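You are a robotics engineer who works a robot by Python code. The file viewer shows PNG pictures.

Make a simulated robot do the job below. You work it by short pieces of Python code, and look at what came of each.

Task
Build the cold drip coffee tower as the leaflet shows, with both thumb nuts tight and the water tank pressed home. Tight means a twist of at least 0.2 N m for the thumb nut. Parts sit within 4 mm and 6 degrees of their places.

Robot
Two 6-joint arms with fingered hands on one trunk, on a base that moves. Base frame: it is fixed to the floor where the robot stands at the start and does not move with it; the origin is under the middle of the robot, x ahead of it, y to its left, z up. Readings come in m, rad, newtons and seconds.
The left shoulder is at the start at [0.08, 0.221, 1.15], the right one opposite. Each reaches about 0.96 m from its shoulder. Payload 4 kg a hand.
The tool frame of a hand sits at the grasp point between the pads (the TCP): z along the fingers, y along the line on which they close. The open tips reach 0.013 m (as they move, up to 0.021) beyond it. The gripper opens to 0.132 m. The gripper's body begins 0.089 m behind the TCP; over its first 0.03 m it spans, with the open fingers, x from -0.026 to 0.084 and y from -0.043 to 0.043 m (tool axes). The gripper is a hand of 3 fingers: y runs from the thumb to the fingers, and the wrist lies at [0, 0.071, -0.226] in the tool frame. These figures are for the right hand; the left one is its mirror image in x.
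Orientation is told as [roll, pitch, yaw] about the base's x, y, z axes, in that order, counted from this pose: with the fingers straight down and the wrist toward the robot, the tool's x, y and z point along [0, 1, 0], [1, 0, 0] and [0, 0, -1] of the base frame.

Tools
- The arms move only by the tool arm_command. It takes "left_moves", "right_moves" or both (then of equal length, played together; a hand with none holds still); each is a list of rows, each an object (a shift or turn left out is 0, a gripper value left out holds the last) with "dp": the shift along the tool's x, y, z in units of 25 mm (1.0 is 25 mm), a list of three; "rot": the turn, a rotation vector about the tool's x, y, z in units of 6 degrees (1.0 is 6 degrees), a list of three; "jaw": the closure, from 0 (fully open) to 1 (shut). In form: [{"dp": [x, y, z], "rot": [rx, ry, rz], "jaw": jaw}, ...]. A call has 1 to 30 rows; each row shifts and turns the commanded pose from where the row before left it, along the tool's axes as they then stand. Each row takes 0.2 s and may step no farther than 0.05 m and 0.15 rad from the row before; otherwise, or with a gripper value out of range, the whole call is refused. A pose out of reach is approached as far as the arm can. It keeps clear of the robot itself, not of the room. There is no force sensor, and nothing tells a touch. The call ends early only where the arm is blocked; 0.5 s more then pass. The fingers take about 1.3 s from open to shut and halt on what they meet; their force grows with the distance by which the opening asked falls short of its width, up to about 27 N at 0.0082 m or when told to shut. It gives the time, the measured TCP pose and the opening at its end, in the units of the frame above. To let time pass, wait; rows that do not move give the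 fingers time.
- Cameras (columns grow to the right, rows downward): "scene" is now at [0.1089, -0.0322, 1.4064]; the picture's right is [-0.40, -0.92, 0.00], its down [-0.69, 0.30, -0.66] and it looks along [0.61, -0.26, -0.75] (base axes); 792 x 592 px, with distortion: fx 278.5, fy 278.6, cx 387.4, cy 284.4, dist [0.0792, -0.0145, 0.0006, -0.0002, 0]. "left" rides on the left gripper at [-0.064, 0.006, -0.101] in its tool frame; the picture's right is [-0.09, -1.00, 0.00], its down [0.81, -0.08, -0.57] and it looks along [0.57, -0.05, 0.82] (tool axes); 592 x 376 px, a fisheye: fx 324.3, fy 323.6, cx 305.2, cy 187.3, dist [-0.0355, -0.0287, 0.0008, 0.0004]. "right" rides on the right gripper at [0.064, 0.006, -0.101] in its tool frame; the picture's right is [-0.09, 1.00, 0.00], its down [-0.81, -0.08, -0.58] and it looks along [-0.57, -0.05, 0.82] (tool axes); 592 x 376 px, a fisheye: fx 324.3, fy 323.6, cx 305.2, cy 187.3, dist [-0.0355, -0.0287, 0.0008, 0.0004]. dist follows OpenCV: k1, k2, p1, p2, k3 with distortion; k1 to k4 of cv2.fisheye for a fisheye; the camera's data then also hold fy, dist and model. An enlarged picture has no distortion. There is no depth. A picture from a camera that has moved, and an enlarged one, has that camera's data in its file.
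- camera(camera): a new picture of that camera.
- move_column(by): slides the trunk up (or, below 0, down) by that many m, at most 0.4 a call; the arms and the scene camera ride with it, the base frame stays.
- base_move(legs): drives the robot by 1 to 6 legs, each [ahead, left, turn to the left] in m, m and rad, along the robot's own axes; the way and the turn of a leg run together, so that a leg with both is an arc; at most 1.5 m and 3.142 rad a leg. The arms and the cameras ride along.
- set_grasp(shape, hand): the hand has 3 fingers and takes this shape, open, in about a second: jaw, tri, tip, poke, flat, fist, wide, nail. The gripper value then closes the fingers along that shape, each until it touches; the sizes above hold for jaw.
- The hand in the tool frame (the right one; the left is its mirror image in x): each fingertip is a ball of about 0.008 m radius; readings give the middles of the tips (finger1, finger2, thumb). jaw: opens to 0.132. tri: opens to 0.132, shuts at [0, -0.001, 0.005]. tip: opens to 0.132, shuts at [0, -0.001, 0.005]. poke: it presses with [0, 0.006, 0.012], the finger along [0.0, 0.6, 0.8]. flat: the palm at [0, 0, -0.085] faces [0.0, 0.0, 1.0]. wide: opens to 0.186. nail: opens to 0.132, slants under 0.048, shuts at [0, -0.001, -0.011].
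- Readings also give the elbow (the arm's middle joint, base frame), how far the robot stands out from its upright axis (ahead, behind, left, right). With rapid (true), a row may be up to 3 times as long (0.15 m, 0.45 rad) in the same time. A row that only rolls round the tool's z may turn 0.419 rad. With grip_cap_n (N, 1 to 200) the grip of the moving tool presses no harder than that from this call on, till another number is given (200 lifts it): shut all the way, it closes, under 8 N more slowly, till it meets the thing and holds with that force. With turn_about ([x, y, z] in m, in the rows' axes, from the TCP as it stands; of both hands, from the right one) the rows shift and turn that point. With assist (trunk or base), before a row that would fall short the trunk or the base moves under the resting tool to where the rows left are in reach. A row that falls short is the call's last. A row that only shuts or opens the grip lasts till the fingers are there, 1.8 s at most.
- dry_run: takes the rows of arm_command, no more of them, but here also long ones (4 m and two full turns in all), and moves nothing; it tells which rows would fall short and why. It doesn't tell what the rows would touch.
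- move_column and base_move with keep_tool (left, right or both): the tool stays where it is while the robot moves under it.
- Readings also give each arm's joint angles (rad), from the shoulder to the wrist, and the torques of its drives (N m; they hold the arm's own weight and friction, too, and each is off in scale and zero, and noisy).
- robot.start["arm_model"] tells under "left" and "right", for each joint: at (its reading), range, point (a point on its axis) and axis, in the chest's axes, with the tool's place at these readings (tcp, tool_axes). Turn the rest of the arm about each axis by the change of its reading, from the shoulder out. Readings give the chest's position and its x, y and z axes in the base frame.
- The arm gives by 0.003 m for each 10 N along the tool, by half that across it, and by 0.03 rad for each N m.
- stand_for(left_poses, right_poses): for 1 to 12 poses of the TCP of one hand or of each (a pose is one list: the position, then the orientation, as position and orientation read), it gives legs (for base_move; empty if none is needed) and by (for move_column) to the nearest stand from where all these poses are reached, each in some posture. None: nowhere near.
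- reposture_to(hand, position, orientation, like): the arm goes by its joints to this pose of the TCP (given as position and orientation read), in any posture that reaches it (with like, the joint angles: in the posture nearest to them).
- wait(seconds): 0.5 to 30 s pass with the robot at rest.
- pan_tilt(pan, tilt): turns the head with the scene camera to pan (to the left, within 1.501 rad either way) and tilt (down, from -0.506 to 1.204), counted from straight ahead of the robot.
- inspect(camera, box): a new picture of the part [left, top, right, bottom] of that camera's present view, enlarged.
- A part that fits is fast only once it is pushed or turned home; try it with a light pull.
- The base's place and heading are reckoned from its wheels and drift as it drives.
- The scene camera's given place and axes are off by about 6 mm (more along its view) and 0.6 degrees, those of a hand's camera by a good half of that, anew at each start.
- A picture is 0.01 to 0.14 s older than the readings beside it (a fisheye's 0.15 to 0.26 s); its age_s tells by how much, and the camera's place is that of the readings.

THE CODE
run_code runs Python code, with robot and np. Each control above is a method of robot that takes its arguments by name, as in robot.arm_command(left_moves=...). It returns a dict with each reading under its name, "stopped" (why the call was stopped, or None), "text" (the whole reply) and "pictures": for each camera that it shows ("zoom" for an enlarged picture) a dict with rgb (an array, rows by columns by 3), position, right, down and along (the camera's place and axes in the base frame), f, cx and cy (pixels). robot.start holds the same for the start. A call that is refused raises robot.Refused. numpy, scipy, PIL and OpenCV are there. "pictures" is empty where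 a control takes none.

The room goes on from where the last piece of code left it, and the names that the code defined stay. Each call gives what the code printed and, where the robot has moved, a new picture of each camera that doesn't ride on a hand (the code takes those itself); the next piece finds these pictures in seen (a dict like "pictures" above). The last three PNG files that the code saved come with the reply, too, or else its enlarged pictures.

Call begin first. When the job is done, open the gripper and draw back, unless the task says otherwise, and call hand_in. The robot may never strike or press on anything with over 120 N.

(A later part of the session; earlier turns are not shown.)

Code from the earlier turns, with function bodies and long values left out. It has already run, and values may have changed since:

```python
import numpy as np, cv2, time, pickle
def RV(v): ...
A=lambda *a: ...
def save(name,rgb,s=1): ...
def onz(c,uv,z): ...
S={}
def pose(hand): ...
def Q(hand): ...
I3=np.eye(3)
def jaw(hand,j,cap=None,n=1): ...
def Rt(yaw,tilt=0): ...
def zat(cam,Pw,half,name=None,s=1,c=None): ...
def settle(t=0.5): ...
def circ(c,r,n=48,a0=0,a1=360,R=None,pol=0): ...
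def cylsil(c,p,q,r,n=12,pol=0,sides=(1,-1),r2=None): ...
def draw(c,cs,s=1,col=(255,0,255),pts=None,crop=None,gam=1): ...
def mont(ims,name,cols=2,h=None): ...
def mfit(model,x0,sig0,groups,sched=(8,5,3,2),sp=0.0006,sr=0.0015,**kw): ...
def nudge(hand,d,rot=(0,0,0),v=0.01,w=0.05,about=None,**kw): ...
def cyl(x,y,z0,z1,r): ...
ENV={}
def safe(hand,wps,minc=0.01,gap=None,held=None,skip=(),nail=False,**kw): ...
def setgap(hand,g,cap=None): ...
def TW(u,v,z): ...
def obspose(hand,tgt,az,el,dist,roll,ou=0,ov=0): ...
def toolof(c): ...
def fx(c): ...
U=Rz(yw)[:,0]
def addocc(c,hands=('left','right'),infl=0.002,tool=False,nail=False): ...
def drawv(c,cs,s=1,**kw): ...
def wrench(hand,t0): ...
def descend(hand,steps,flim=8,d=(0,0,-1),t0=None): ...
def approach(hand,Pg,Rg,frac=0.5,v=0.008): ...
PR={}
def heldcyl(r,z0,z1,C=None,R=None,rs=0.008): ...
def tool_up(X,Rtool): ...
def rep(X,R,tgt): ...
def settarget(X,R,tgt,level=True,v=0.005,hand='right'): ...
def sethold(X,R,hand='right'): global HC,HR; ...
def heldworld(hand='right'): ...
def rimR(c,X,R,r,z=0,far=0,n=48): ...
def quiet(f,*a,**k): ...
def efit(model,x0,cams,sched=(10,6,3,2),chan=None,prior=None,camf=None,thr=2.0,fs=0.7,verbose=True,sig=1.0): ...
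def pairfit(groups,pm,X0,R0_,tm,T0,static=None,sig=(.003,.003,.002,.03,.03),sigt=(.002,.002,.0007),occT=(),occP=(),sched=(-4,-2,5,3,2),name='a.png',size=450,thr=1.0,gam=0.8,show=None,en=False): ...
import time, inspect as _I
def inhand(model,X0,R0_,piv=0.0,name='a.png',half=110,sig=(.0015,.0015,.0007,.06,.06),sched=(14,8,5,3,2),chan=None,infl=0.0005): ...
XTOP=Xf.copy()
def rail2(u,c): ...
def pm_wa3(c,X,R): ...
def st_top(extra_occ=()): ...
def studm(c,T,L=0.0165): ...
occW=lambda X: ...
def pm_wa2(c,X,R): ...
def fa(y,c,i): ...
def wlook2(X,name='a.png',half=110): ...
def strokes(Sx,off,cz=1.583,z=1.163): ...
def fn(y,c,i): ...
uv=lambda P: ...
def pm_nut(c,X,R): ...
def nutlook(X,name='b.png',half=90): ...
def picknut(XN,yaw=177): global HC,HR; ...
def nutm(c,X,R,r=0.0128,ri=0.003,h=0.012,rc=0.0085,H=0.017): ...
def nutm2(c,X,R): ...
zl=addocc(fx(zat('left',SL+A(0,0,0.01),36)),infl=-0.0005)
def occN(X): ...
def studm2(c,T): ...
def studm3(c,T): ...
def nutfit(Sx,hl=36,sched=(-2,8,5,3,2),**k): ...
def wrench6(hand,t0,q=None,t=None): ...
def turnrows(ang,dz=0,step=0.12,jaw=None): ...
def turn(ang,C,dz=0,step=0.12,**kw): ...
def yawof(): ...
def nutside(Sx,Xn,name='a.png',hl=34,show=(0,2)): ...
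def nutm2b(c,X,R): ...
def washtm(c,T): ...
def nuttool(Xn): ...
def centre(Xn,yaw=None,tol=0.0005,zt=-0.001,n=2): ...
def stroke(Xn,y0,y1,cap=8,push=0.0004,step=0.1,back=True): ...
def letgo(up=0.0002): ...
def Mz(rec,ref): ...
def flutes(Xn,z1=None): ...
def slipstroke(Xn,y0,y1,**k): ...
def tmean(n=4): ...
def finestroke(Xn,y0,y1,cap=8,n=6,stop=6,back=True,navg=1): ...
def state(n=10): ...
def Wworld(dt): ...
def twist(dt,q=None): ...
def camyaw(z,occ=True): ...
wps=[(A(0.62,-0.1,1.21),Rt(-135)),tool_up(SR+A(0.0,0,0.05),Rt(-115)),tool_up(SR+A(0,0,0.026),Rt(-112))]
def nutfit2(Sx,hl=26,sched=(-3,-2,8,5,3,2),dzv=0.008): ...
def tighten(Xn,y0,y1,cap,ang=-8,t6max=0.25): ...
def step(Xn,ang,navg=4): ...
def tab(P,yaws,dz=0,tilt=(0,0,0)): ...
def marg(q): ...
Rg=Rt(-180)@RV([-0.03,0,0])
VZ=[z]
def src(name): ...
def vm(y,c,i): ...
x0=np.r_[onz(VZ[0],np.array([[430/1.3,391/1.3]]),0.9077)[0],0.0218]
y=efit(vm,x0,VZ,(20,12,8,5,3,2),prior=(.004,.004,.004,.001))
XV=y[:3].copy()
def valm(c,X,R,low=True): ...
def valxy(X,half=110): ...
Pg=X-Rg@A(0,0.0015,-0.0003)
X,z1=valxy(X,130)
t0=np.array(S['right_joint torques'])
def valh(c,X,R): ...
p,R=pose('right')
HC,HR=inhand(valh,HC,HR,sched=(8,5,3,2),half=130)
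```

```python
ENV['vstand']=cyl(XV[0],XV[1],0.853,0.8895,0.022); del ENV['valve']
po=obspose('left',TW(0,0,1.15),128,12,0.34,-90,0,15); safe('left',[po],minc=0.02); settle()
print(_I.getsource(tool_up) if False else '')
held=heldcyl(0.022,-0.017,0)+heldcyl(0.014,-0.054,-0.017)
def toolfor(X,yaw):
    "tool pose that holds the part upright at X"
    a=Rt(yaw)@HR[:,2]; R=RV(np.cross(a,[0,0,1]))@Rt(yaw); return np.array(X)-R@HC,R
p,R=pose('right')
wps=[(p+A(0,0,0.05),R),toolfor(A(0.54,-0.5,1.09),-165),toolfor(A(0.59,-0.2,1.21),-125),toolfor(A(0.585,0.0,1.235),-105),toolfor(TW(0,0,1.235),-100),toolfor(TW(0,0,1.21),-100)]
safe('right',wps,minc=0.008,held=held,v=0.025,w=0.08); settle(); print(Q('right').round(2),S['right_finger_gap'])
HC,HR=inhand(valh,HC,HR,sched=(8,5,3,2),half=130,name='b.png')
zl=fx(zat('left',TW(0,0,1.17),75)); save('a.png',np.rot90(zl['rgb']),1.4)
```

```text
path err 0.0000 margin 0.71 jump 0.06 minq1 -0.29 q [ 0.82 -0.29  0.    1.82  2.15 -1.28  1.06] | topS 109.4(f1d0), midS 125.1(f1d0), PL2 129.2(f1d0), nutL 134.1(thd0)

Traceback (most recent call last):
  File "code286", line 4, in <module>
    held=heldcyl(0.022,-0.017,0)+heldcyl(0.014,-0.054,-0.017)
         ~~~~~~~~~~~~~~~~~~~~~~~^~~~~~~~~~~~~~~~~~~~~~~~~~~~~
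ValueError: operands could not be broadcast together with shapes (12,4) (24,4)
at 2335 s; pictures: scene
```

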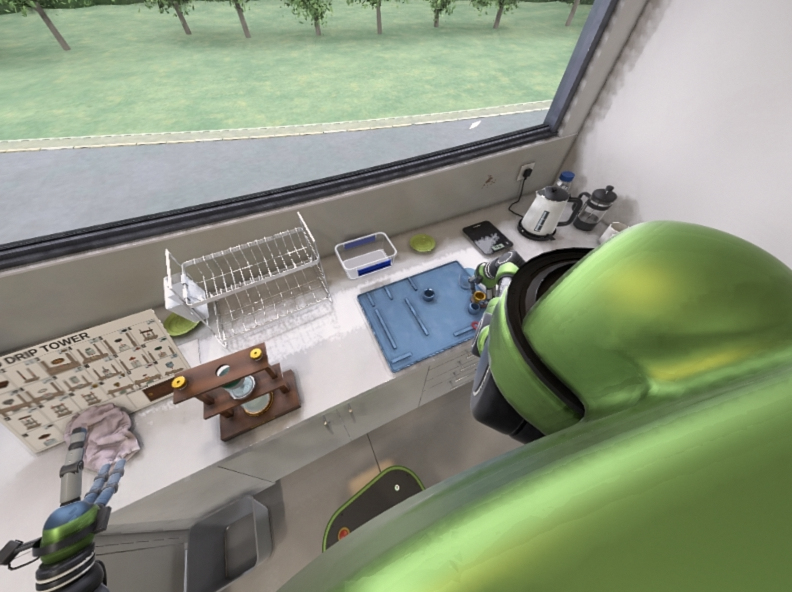

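```python
held=np.vstack([heldcyl(0.022,-0.017,0),heldcyl(0.014,-0.054,-0.017)]); print(held[[0,-1]])
def toolfor(X,yaw):
    "tool pose that holds the part upright at X"
    a=Rt(yaw)@HR[:,2]; R=RV(np.cross(a,[0,0,1]))@Rt(yaw); return np.array(X)-R@HC,R
p,R=pose('right')
wps=[(p+A(0,0,0.05),R),toolfor(A(0.54,-0.5,1.09),-165),toolfor(A(0.59,-0.2,1.21),-125),toolfor(A(0.585,0.0,1.235),-105),toolfor(TW(0,0,1.235),-100),toolfor(TW(0,0,1.21),-100)]
safe('right',wps,minc=0.008,held=held,v=0.025,w=0.08); settle(); print(Q('right').round(2),S['right_finger_gap'])
HC,HR=inhand(valh,HC,HR,sched=(8,5,3,2),half=130,name='b.png')
zl=fx(zat('left',TW(0,0,1.17),75)); save('a.png',np.rot90(zl['rgb']),1.4)
```

```text
[[-0.0002 -0.0119  0.0073  0.008 ]
 [ 0.0026 -0.004   0.0238  0.008 ]]
path err 0.0000 margin 0.18 jump 0.07 minq1 0.30 q [-0.59  0.62  0.    1.48  0.44 -1.62  2.46] | topS 16.6(held), nutR 22.0(held), PR3 29.8(held), vstand 34.8(held)
[-0.58  0.61  0.    1.51  0.44 -1.62  2.46] 0.0348
fit: inliers ['90/112 0.48']
in tool [0.4123 1.7191 0.4406] pivot [0.4123 1.7191 0.4406] lean deg [-0.5 -1.7]
at 2346 s; pictures: scene, b.png, a.png
```

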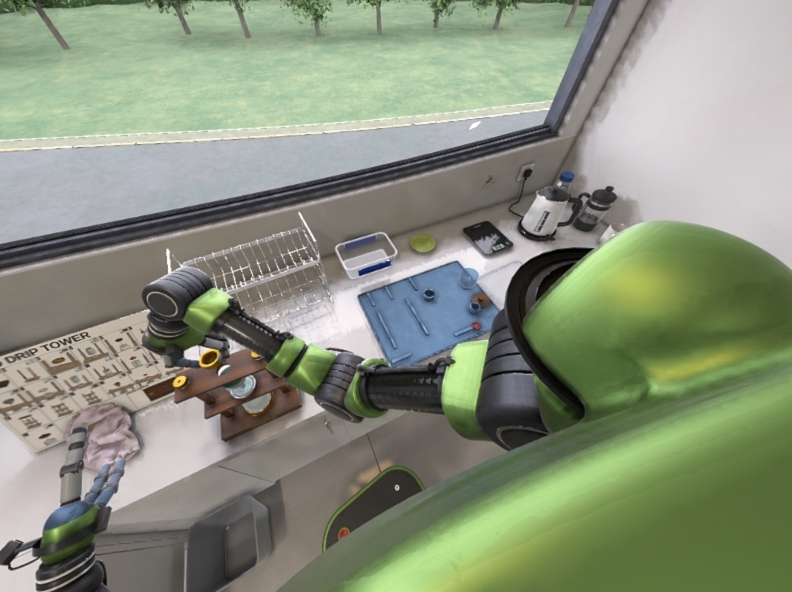

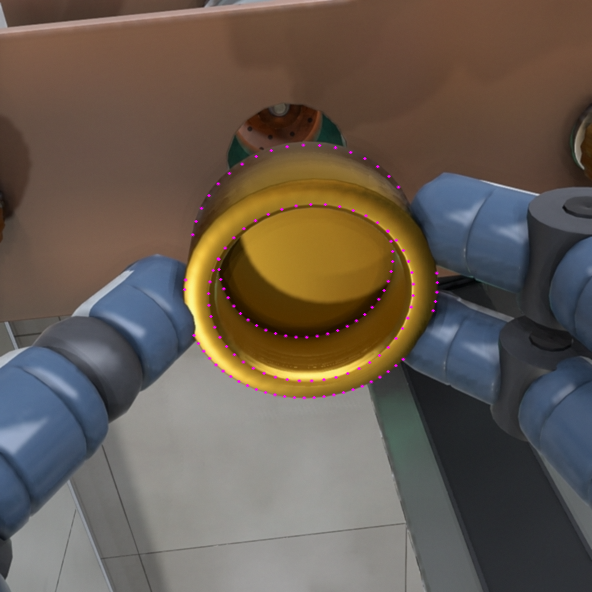

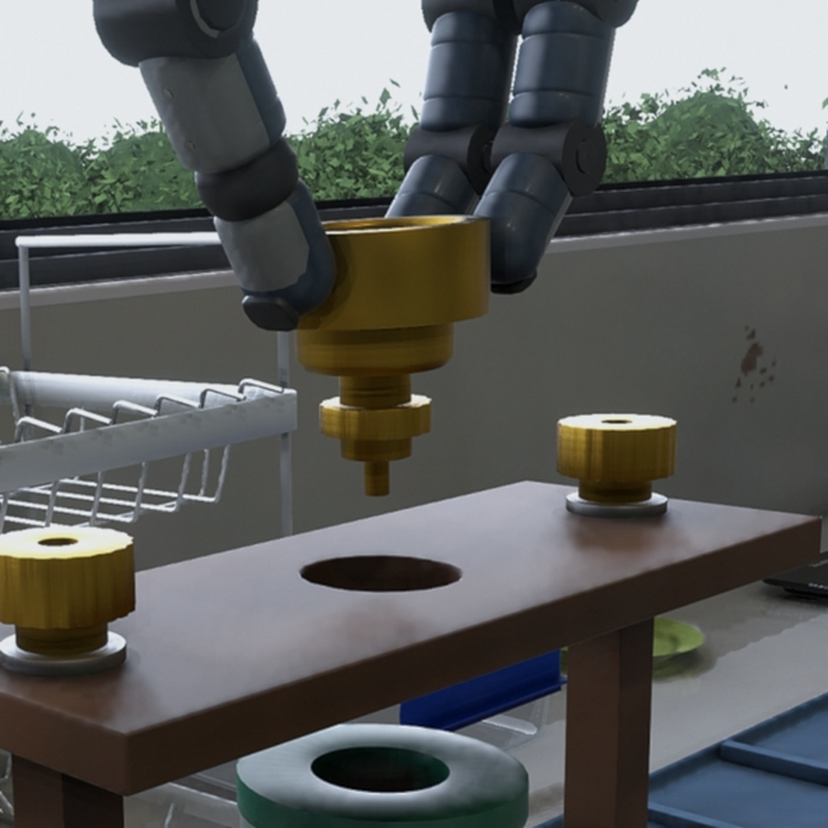

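```python
VD=dict(h=0.017,rs=0.0143,hs=0.026,rk=0.0104)
def valm(c,X,R):
    a=R[:,2]
    if c['cam']=='right': return [rimR(c,X,R,0.0219,0,1,72),rimR(c,X,R,0.0178,0,0,48),rimR(c,X,R,0.0219,-VD['h'],-1,48),rimR(c,X,R,0.0165,-0.0128,1,48)]
    return cylsil(c,X-a*(VD['h']-0.001),X-a*0.001,0.0219,10)+[rimR(c,X,R,0.0219,-VD['h'],-1,48),rimR(c,X,R,0.0219,0,1,48)]+cylsil(c,X-a*0.0235,X-a*0.019,VD['rs'],6)+cylsil(c,X-a*0.0375,X-a*0.0335,VD['rk'],6)+cylsil(c,X-a*0.049,X-a*0.045,0.0022,6)
def holem(c,T): return [circ(T,0.0149,60)]
def occV(X): return [cyl(X[0],X[1],X[2]-0.017,X[2],0.0225),cyl(X[0],X[1],X[2]-0.027,X[2],0.015),cyl(X[0],X[1],X[2]-0.039,X[2],0.011),cyl(X[0],X[1],X[2]-0.051,X[2],0.003)]
def overc(pm,T0,tm,occ,hr=130,hl=62,zl=0.03,sig=(.0015,.0015,.001,.03,.03),sched=(-2,8,5,3,2),show=(0,2),X=None,R=None,occP=(),en=False,sigt=(.001,.001,.0005)):
    if X is None: X,R=heldworld()
    od=occ(X)
    g=[[addocc(zat('right',(X+T0)/2,hr),('right',),infl=0.0005),addocc(zat('right',TW(0,0,1.14),220),('right',),infl=0.002)],[addocc(zat('left',T0+A(0,0,zl),hl),infl=0.0005),addocc(zat('left',TW(0,0,1.12),140),infl=0.001)]]
    Xf,Rf,Tf=pairfit(g,pm,X,R,tm,T0,static=st_top(od+[ENV['nutL'],ENV['nutR']]),sig=sig,sigt=sigt,occT=od,occP=list(occP),sched=sched,size=750,show=show,en=en)
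    rep(Xf,Rf,Tf); return Xf,Rf,Tf
Xf,Rf,Tf=overc(valm,XTOP,holem,occV,occP=[ENV['topS']])
```

```text
fit: inliers ['132/187 0.68', '141/207 0.52', '146/199 0.59', '335/373 0.37']
cams [[0.3, -0.4, 0.3], [-1.2, -1.3, -0.5]] target u,v -1.28 1.19 z 1.1393
off u,v,z mm [ 1.25 -0.62 68.82] lean toward u,v deg [ 1.48 -0.07]
at 2346 s; pictures: a.png
```

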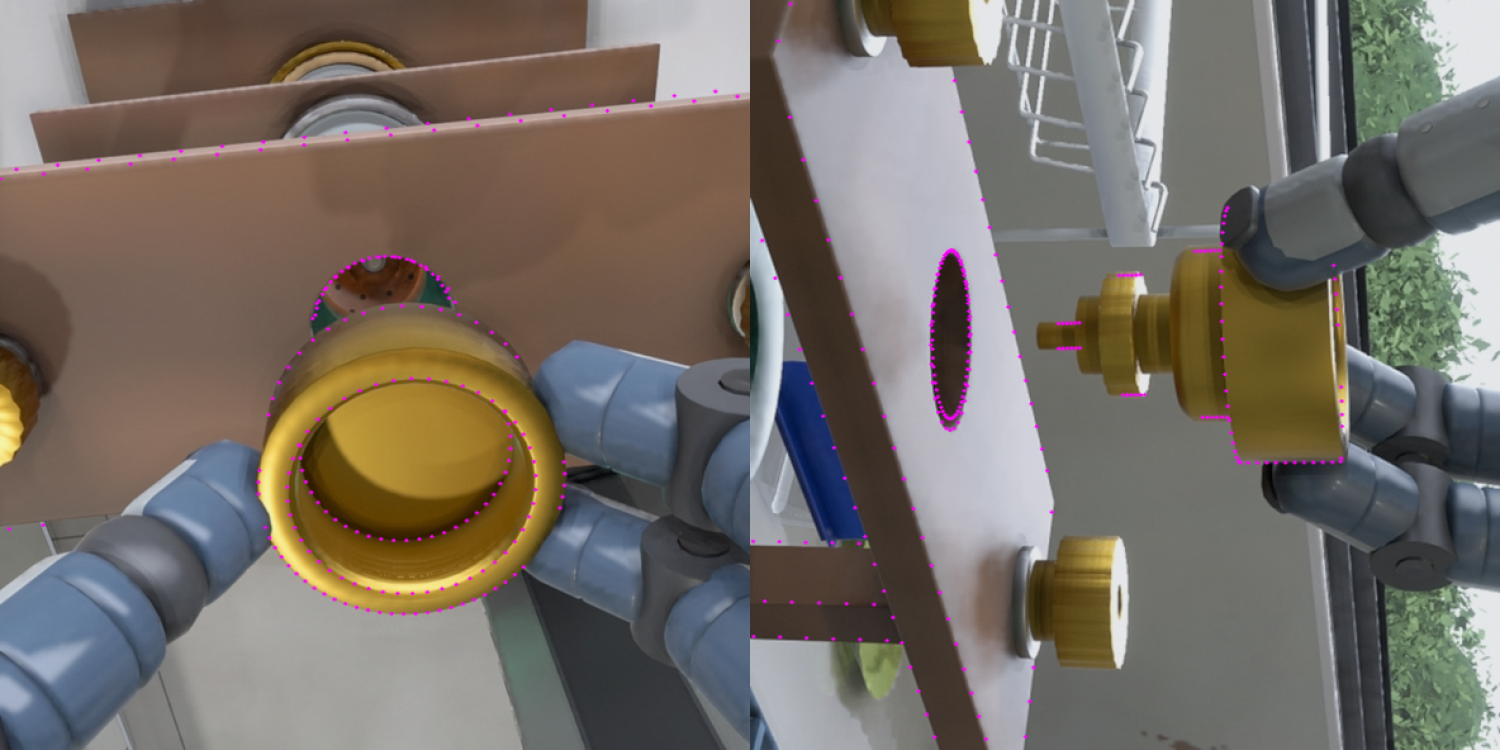

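```python
VD['h']=0.018
def holem(c,T): return [circ(T,0.0156,60)]
_st=st_top
def st_top2(od):
    f=_st(od)
    def g(c):
        cs=f(c); return [k for k in cs if not (np.linalg.norm(k['P'][:,:2]-XTOP[:2],axis=1).max()<0.02)]
    return g
def overc(pm,T0,tm,occ,hr=130,hl=62,zl=0.03,sig=(.0015,.0015,.001,.03,.03),sched=(-2,8,5,3,2),show=(0,2),X=None,R=None,occP=(),en=False,sigt=(.001,.001,.0005),occS=()):
    if X is None: X,R=heldworld()
    od=occ(X)
    g=[[addocc(zat('right',(X+T0)/2,hr),('right',),infl=0.0005),addocc(zat('right',TW(0,0,1.14),220),('right',),infl=0.002)],[addocc(zat('left',T0+A(0,0,zl),hl),infl=0.0005),addocc(zat('left',TW(0,0,1.12),140),infl=0.001)]]
    Xf,Rf,Tf=pairfit(g,pm,X,R,tm,T0,static=st_top2(od+[ENV['nutL'],ENV['nutR']]+list(occS)),sig=sig,sigt=sigt,occT=od,occP=list(occP),sched=sched,size=750,show=show,en=en)
    rep(Xf,Rf,Tf); return Xf,Rf,Tf
Xf,Rf,Tf=overc(valm,XTOP,holem,occV,occP=[ENV['topS']],X=Xf+A(0,0,0.001),R=Rf)
sethold(Xf,Rf); print(HC*1000)
settarget(Xf,Rf,Tf+A(0,0,0.056))
Xf,Rf,Tf=overc(valm,Tf,holem,occV,occP=[ENV['topS']],zl=0.025,hl=50)
```

```text
fit: inliers ['138/186 0.56', '140/195 0.45', '143/191 0.60', '329/352 0.30']
cams [[0.3, -0.3, 0.9], [-1.0, -1.4, -0.6]] target u,v -1.10 0.21 z 1.1394
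off u,v,z mm [ 1.19  0.57 69.86] lean toward u,v deg [ 1.91 -0.47]
[ 0.9078  1.9934 -0.6379]
fit: inliers ['133/175 0.57', '140/189 0.49', '91/145 0.79', '320/344 0.37']
cams [[-0.2, -0.6, 1.1], [-1.3, -1.4, -0.5]] target u,v -1.25 0.50 z 1.1393
off u,v,z mm [ 0.43 -0.29 54.99] lean toward u,v deg [0.43 0.34]
at 2347 s; pictures: scene, a.png
```

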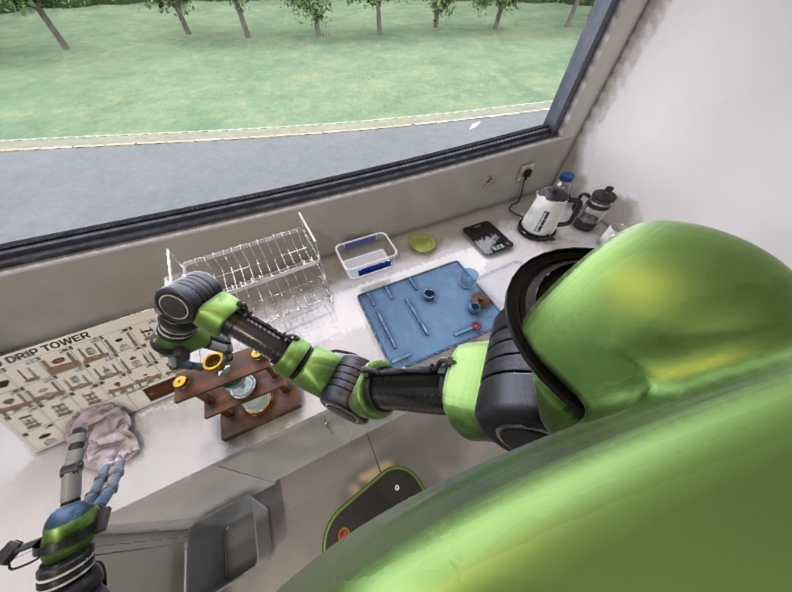

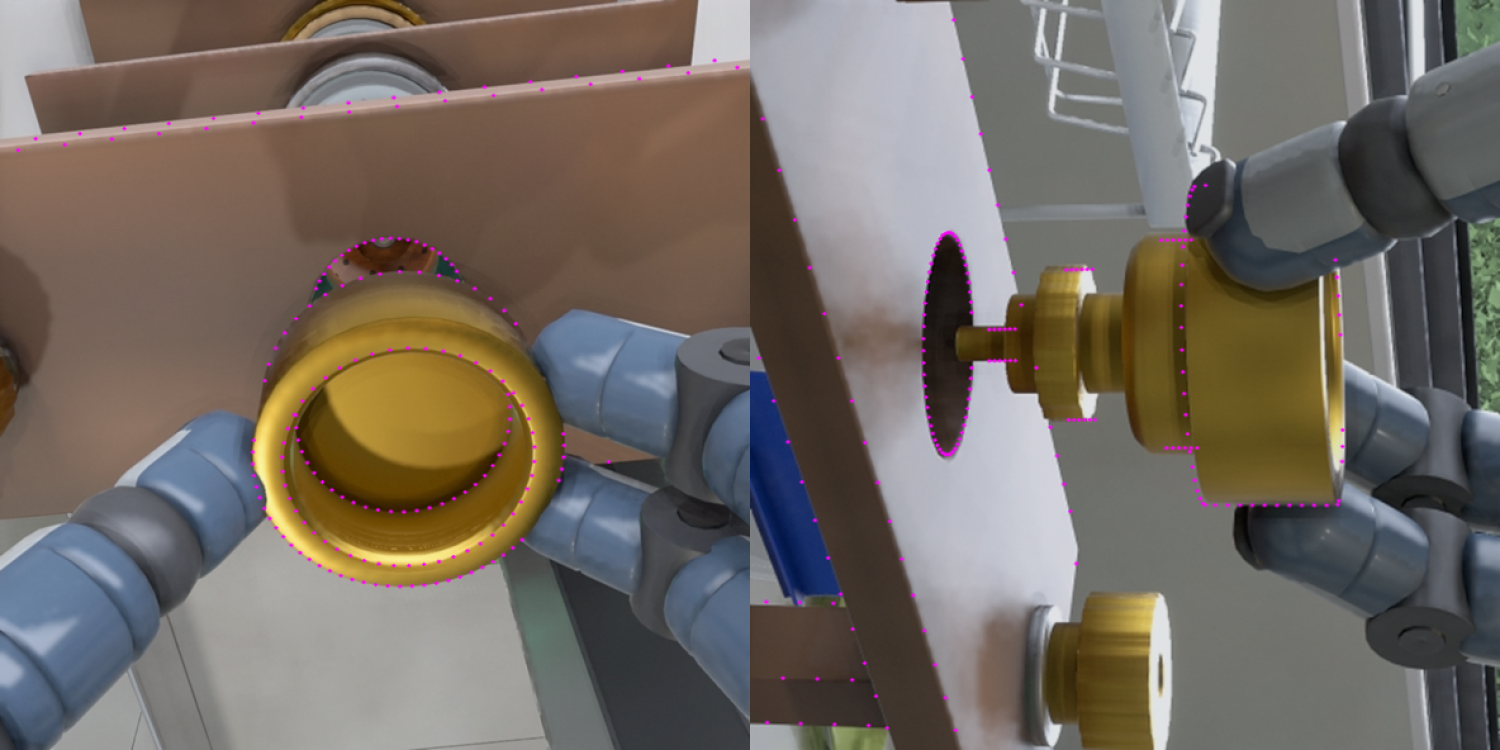

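```python
VD['rs']=0.0148; VD['h']=0.0175
sethold(Xf,Rf); TH=Tf.copy()
settarget(Xf,Rf,Tf+A(0,0,0.030),level=False)
Xf,Rf,Tf=overc(valm,Tf,holem,occV,occP=[ENV['topS']],zl=0.012,hl=45,sigt=(.0003,.0003,.0002))
```

```text
fit: inliers ['116/156 0.72', '127/175 0.51', '86/109 0.44', '259/287 0.38']
cams [[0.4, -0.5, 1.1], [-0.5, -1.5, -0.3]] target u,v -1.35 0.19 z 1.1391
off u,v,z mm [ 0.56  0.74 29.16] lean toward u,v deg [ 0.27 -0.15]
at 2349 s; pictures: scene, a.png
```

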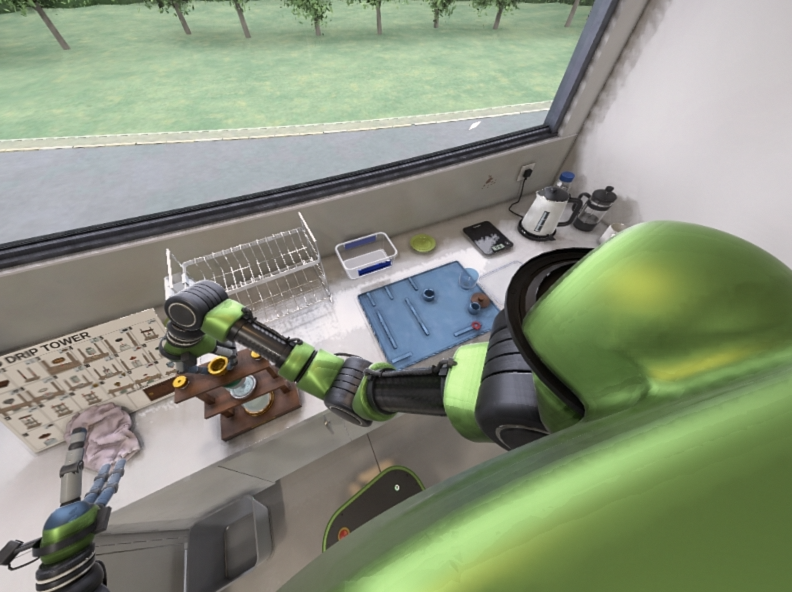

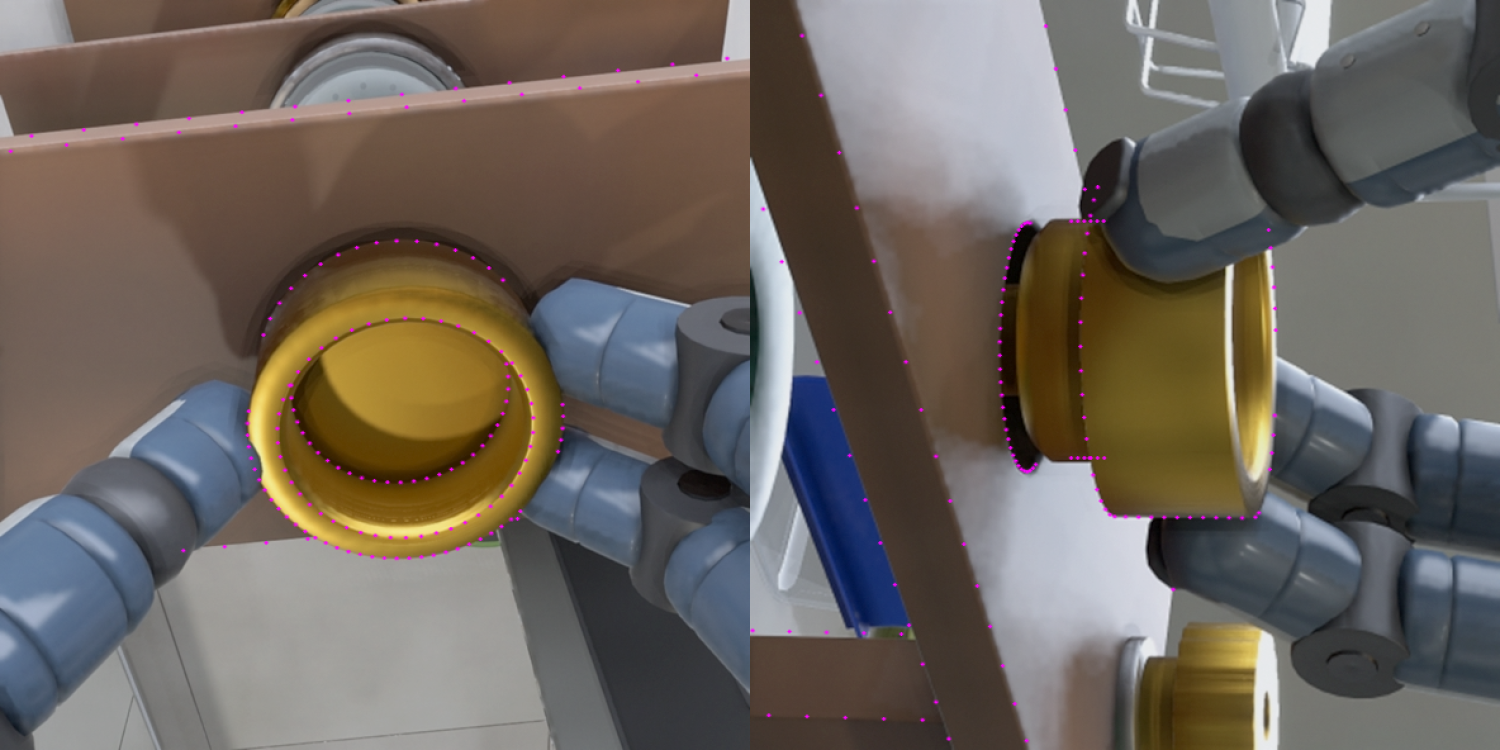

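```python
sethold(Xf,Rf)
d=(Tf-Xf)*[1,1,0]; nudge('right',d*0.9,v=0.002); settle()
tot,F=descend('right',[0.002,0.002,0.002,0.002,0.002,0.001,0.001,0.001],flim=3)
Xf,Rf,Tf=overc(valm,Tf,lambda c,T:[],occV,occP=[ENV['topS']],zl=0.012,hl=45,sigt=(.00003,.00003,.00002))
```

```text
cmd 2.0 moved [-0.1 -0.7 -3.4] F [0.5 0.2 0. ] gap 0.0348
cmd 4.0 moved [-0.9  0.5 -6.8] F [0.5 0.1 0.1] gap 0.0348
cmd 6.0 moved [-1.2  0.3 -8.1] F [ 0.2  0.  -0.2] gap 0.0332
cmd 8.0 moved [-0.1  1.4 -9.9] F [0.2 0.1 0. ] gap 0.0318
cmd 10.0 moved [  0.2   0.7 -10.4] F [ 0.3  0.3 -0.6] gap 0.0318
cmd 11.0 moved [  0.3  -1.3 -11.7] F [ 0.1  0.3 -0.3] gap 0.0308
cmd 12.0 moved [ -1.2  -0.9 -13.2] F [-0.1 -0.2  2.7] gap 0.0308
cmd 13.0 moved [ -1.2  -0.9 -13.2] F [0.1 0.1 2.3] gap 0.0308
fit: inliers ['107/141 0.50', '96/151 0.67', '57/84 0.67', '227/250 0.41']
cams [[1.3, -0.4, 1.5], [-0.9, -1.1, -0.2]] target u,v -1.35 0.19 z 1.1391
off u,v,z mm [-0.54 -0.4  17.72] lean toward u,v deg [-0.39 -0.31]
at 2359 s; pictures: scene, a.png
```

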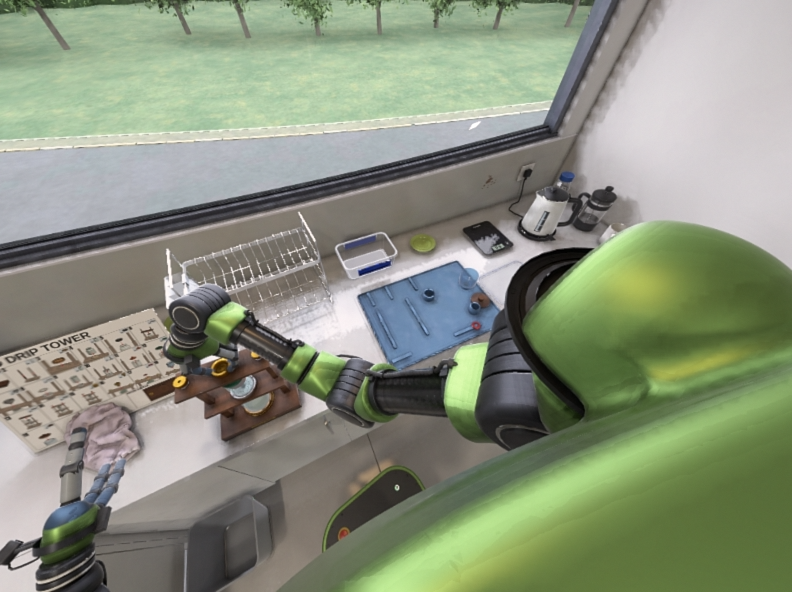

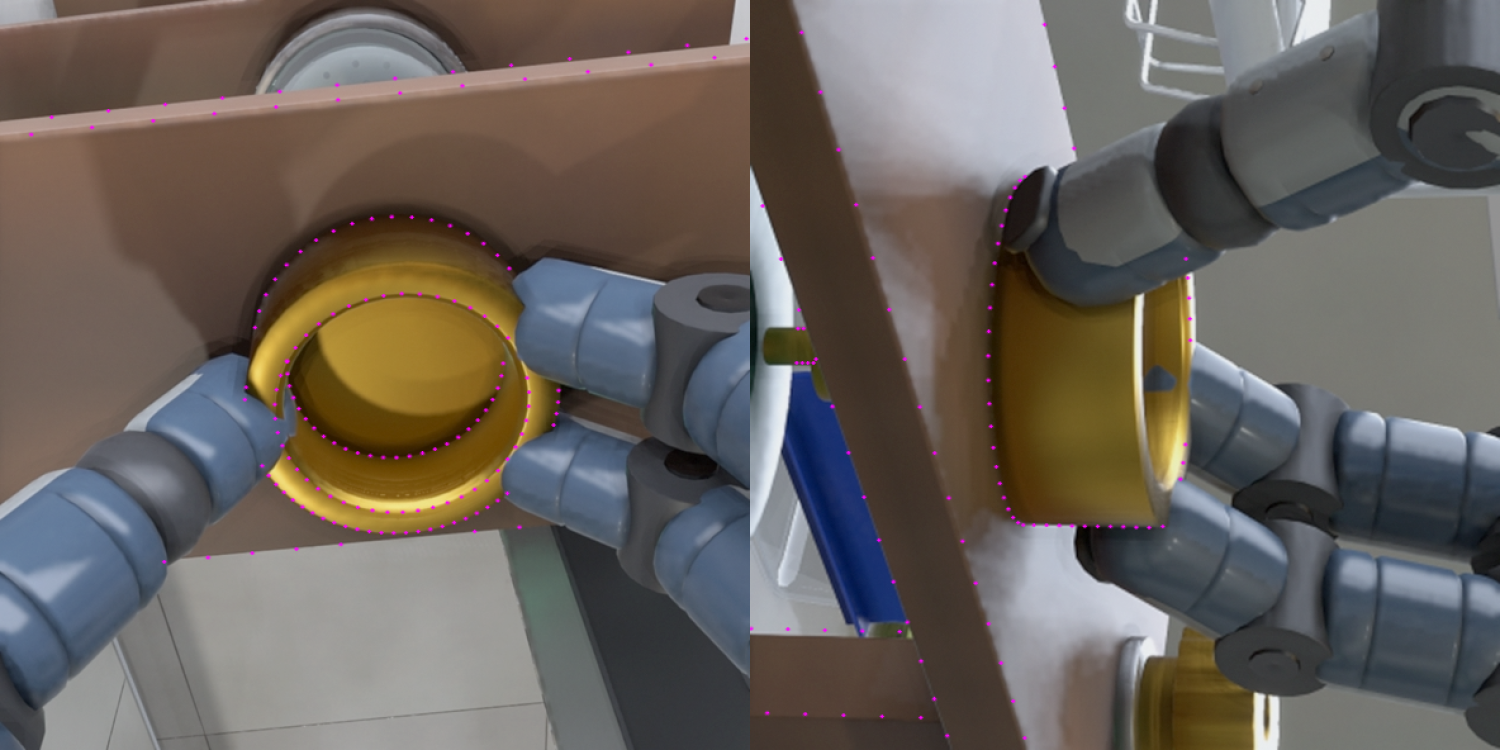

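```python
nudge('right',[0,0,0.0007],v=0.002); setgap('right',0.058); settle(); print(S['right_finger_gap'],np.array(S['right_fingertips'])*1000)
nudge('right',[0,0,0.03],v=0.006); settle()
XVS,RVS,_=overc(valm,TH,lambda c,T:[],occV,occP=[ENV['topS']],zl=0.004,hl=45,sigt=(.00003,.00003,.00002),X=Xf,R=I3); print(XVS)
```

```text
0.0577 [[ 11.7  36.7   4.5]
 [-11.6  36.4   4.9]
 [  0.1 -38.5   3.6]]
fit: inliers ['118/166 0.73', '114/181 0.80', '86/113 0.35', '263/278 0.41']
cams [[0.2, -0.5, 1.6], [-1.1, -1.3, -0.5]] target u,v -1.25 0.50 z 1.1393
off u,v,z mm [-0.65 -0.29 17.83] lean toward u,v deg [ 0.52 -0.64]
[0.563  0.1416 1.1571]
at 2363 s; pictures: scene, a.png
```

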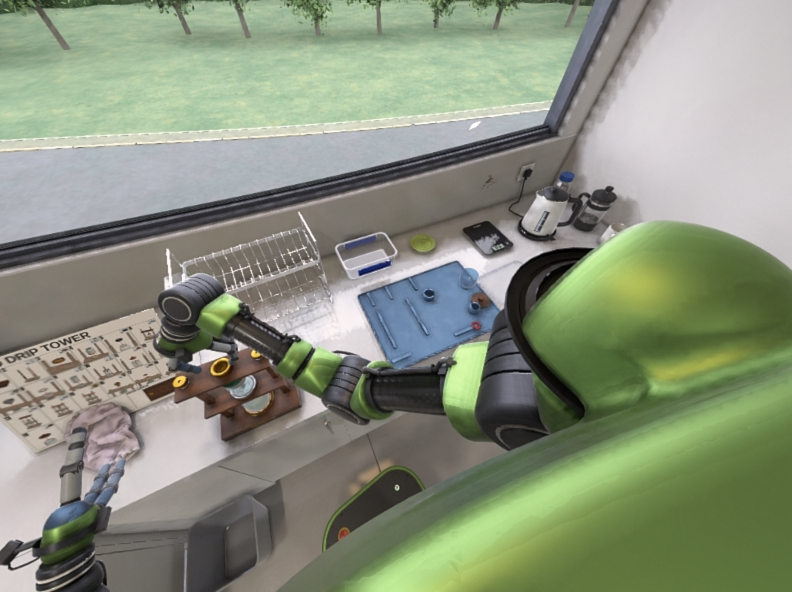

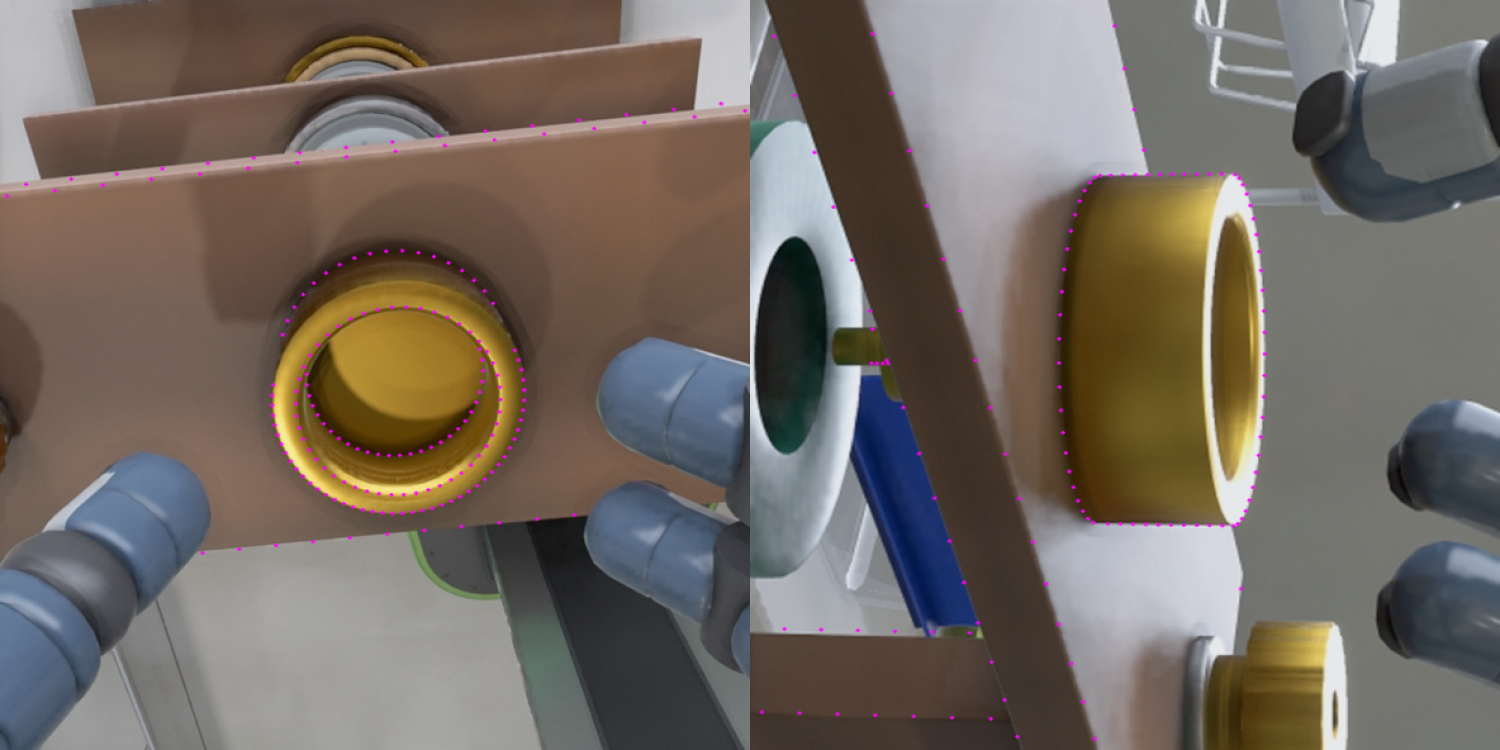

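```python
ENV['valveS']=cyl(XVS[0],XVS[1],1.139,XVS[2],0.022)
XO=A(*PR['oring'][:3]); tab(XO+A(0,0,0.004),[-160,180,170,160]); 
for k in ('rimN','rimR','tray','rail1'): print(k,ENV[k])
Rg=Rt(170.4)@RV([-0.03,0,0]); Pg=XO+A(0,0,0.004)
p,R=pose('right'); via=[(p+A(0.02,-0.04,0.02),R),(A(0.585,0.0,1.215),Rt(-105)),(A(0.58,-0.2,1.19),Rt(-125)),(A(0.50,-0.48,1.07),Rt(-165))]
setgap('right',0.042)
safe('right',via+[(Pg+A(0,0,0.1),Rg),(Pg+A(0,0,0.04),Rg)],minc=0.008); settle(); print(Q('right').round(2))
OZ=[addocc(fx(zat('right',XO,110)),('right',))]; save('a.png',draw(OZ[0],[circ(XO,0.0157),circ(XO,0.0085)],1.3))
```

```text
-160:-0.56,f0.49   180:-0.76,f0.47   170:-0.77,f0.43   160:-0.79,f0.36
rimN ('box', array([ 0.3624, -0.5337,  0.856 ]), array([0.26 , 0.003, 0.006]), array([[ 0.1658, -0.9862,  0.    ],
       [ 0.9862,  0.1658,  0.    ],
       [ 0.    ,  0.    ,  1.    ]]))
rimR ('box', array([ 0.4992, -0.8173,  0.856 ]), array([0.003, 0.185, 0.006]), array([[ 0.1658, -0.9862,  0.    ],
       [ 0.9862,  0.1658,  0.    ],
       [ 0.    ,  0.    ,  1.    ]]))
tray ('box', array([ 0.545, -0.565,  0.845]), array([0.26  , 0.19  , 0.0085]), array([[ 0.1658, -0.9862,  0.    ],
       [ 0.9862,  0.1658,  0.    ],
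       [ 0.    ,  0.    ,  1.    ]]))
rail1 ('box', array([ 0.5613, -0.3491,  0.858 ]), array([0.005 , 0.092 , 0.0047]), array([[ 0.1658, -0.9862,  0.    ],
       [ 0.9862,  0.1658,  0.    ],
       [ 0.    ,  0.    ,  1.    ]]))
path err 0.0000 margin 0.23 jump 0.09 minq1 0.18 q [ 1.09  0.33  0.    1.06  0.61 -1.03  2.  ] | vstand 21.6(thd0), valveS 22.8(thd0), oring 32.3(thd0), nutR 33.4(f2d0)
[ 1.08  0.31  0.    1.09  0.61 -1.04  2.01]
at 2375 s; pictures: scene, a.png
```

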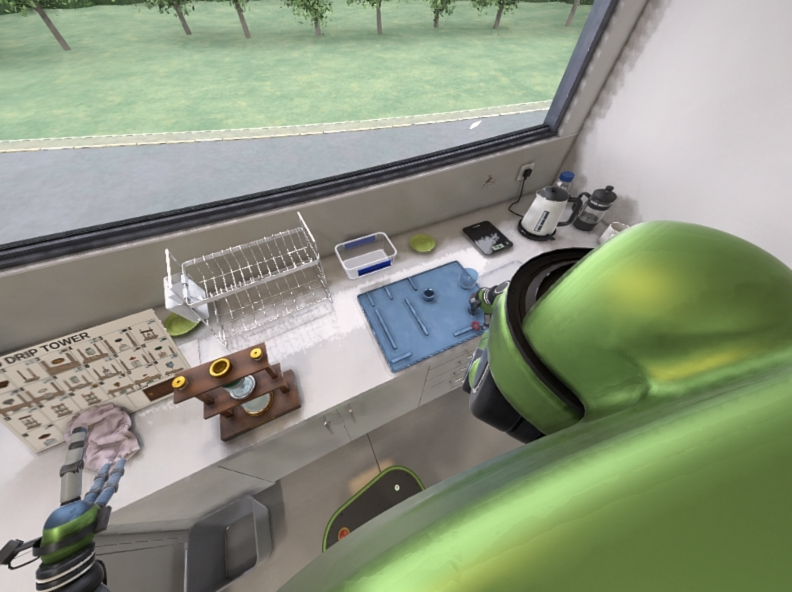

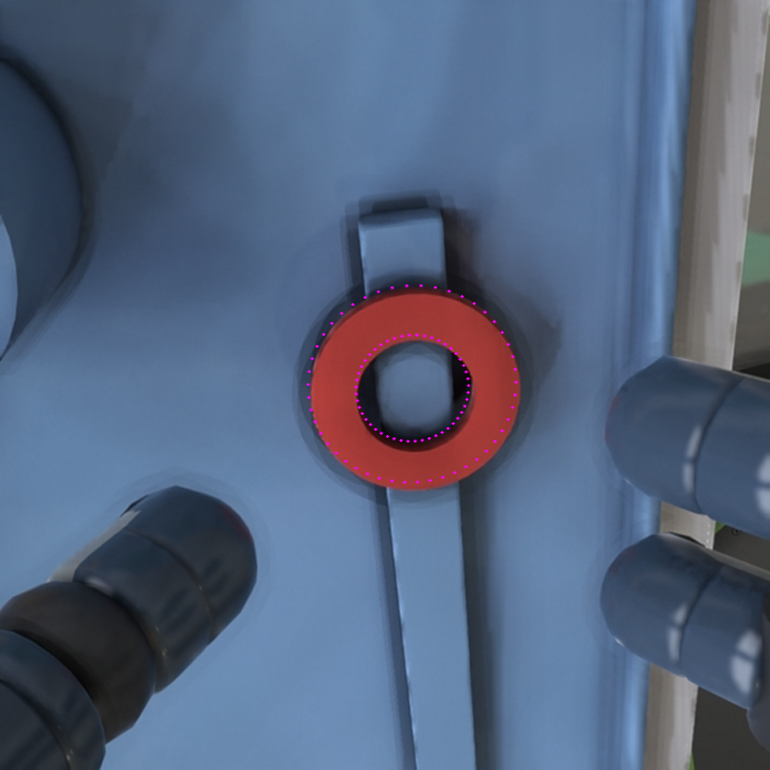

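```python
p,R=pose('right')
for d in (U*0.05+A(0,0,-0.005),-U*0.05+A(0,0,0.0)):
    safe('right',[(p+d,R)],minc=0.008,v=0.02); settle()
    OZ.append(addocc(fx(zat('right',XO,70)),('right',)))
safe('right',[(Pg+A(0,0,0.04),Rg)],minc=0.008,v=0.02); settle()
def om(c,X,R,ro,ri,t):
    return [rimR(c,X,R,ro,0,1,72),rimR(c,X,R,ro,-t,-1,72),rimR(c,X,R,ri,0,-1,48),rimR(c,X,R,ri,-t,1,48)]
f=lambda y,c,i:om(c,y[:3],I3,y[3],y[4],y[5]) if i!=1 else [circ(y[:3],y[3],72),circ(y[:3]-A(0,0,y[5]/2),y[4],48)]
y,cf,dv=mfit(f,np.r_[XO,0.0157,0.0087,0.003],[.003,.003,.002,.0005,.0005,.002],[[c] for c in OZ],(14,10,6,4,3,2),sp=0.0005,sr=0.001); print(y,(dv[:,:3]*1000).round(1))
mont([drawv(c,f(y,c,i)) for i,c in enumerate(cf)],'a.png',3)
```

```text
path err 0.0000 margin 0.81 jump 0.06 minq1 0.19 q [ 1.01  0.19  0.    1.24  0.57 -1.03  2.1 ] | rimN 30.9(f1d0), oring 34.1(f1d0), vstand 34.9(thd), tray 37.8(thd0)
path err 0.0000 margin 0.73 jump 0.09 minq1 0.24 q [ 1.14  0.46  0.    0.86  0.65 -1.01  1.91] | vstand 11.1(thd0), rimN 31.2(f1d0), oring 31.6(thd0), tray 38.0(thd0)
path err 0.0000 margin 0.75 jump 0.07 minq1 0.32 q [ 1.08  0.32  0.    1.07  0.6  -1.03  2.01] | vstand 11.4(thd0), oring 32.4(thd0), rimN 34.4(f1d0), tray 41.1(thd0)
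fit: inliers ['104/116 0.22', '93/109 0.26', '99/115 0.30']
[ 0.3755 -0.6572  0.8641  0.0158  0.0089  0.0031] [[-0.   0.  -0.3]
 [ 0.2 -0.2  0.1]
 [-0.1  0.1  0.2]]
at 2380 s; pictures: scene, a.png
```

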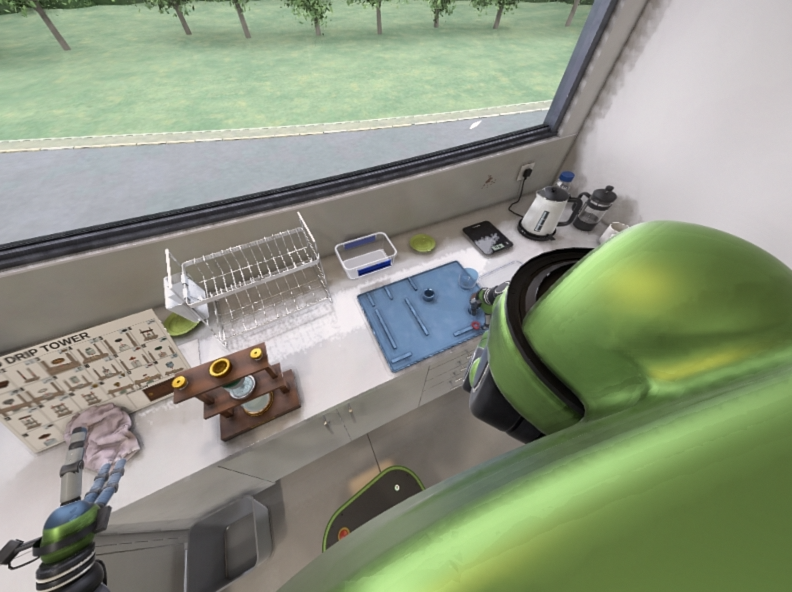

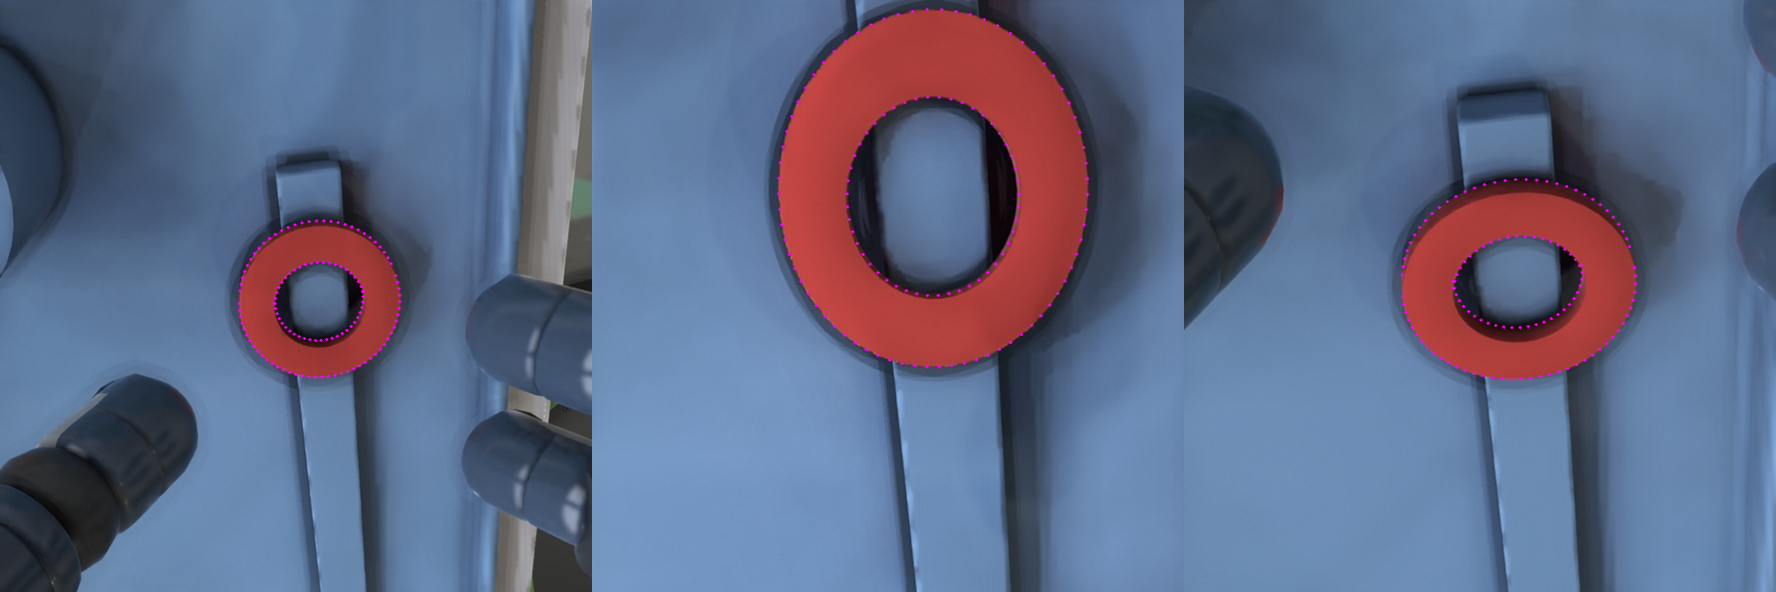

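```python
XO=y[:3].copy(); OR=(0.0158,0.0089,0.0031)
def orm(c,X,R): return om(c,X,R,*OR)
def oxy(X,half=90):
    z1=addocc(fx(zat('right',X,half)),('right',),infl=0.001)
    yy=quiet(efit,lambda y,c,i:orm(c,A(y[0],y[1],X[2]+y[2]),I3),np.r_[X[:2],0],[z1],(14,8,5,3,2),prior=(.002,.002,.0007)); Xn=A(yy[0],yy[1],X[2]+yy[2])
    p,R=toolof(z1); print('in tool',(R.T@(Xn-p)*1000).round(1),'z',Xn[2].round(4)); return Xn,z1
setgap('right',0.036); settle(); print(np.array(S['right_fingertips'])*1000)
X,z1=oxy(XO)
Pg=XO-Rg@A(0,0.002,0.004)
c=approach('right',Pg+A(0,0,0.015),Rg,frac=0.7); X,z1=oxy(XO); Pg=A(X[0],X[1],XO[2])-Rg@A(0,0.002,0.004)
c=approach('right',Pg+A(0,0,0.004),Rg); X,z1=oxy(XO,110)
save('a.png',draw(z1,orm(z1,X,I3),1.3)); print(Q('right').round(2),pose('right')[0])
```

```text
[[ 11.8  25.7   4.4]
 [-11.8  26.2   4.9]
 [  0.  -27.1   3.9]]
in tool [-2.3 -0.8 43.3] z 0.8636
left to go [ 1.  -0.7 -0.9] [-0.2  -0.14 -0.13]
in tool [ 0.8  1.3 19.6] z 0.8644
left to go [ 0.3 -0.5  0.2] [0.03 0.17 0.15]
in tool [0.7 0.8 8.3] z 0.8635
[ 1.08  0.36  0.    0.9   0.66 -0.92  1.92] [ 0.3763 -0.6566  0.8724]
at 2386 s; pictures: scene, a.png
```

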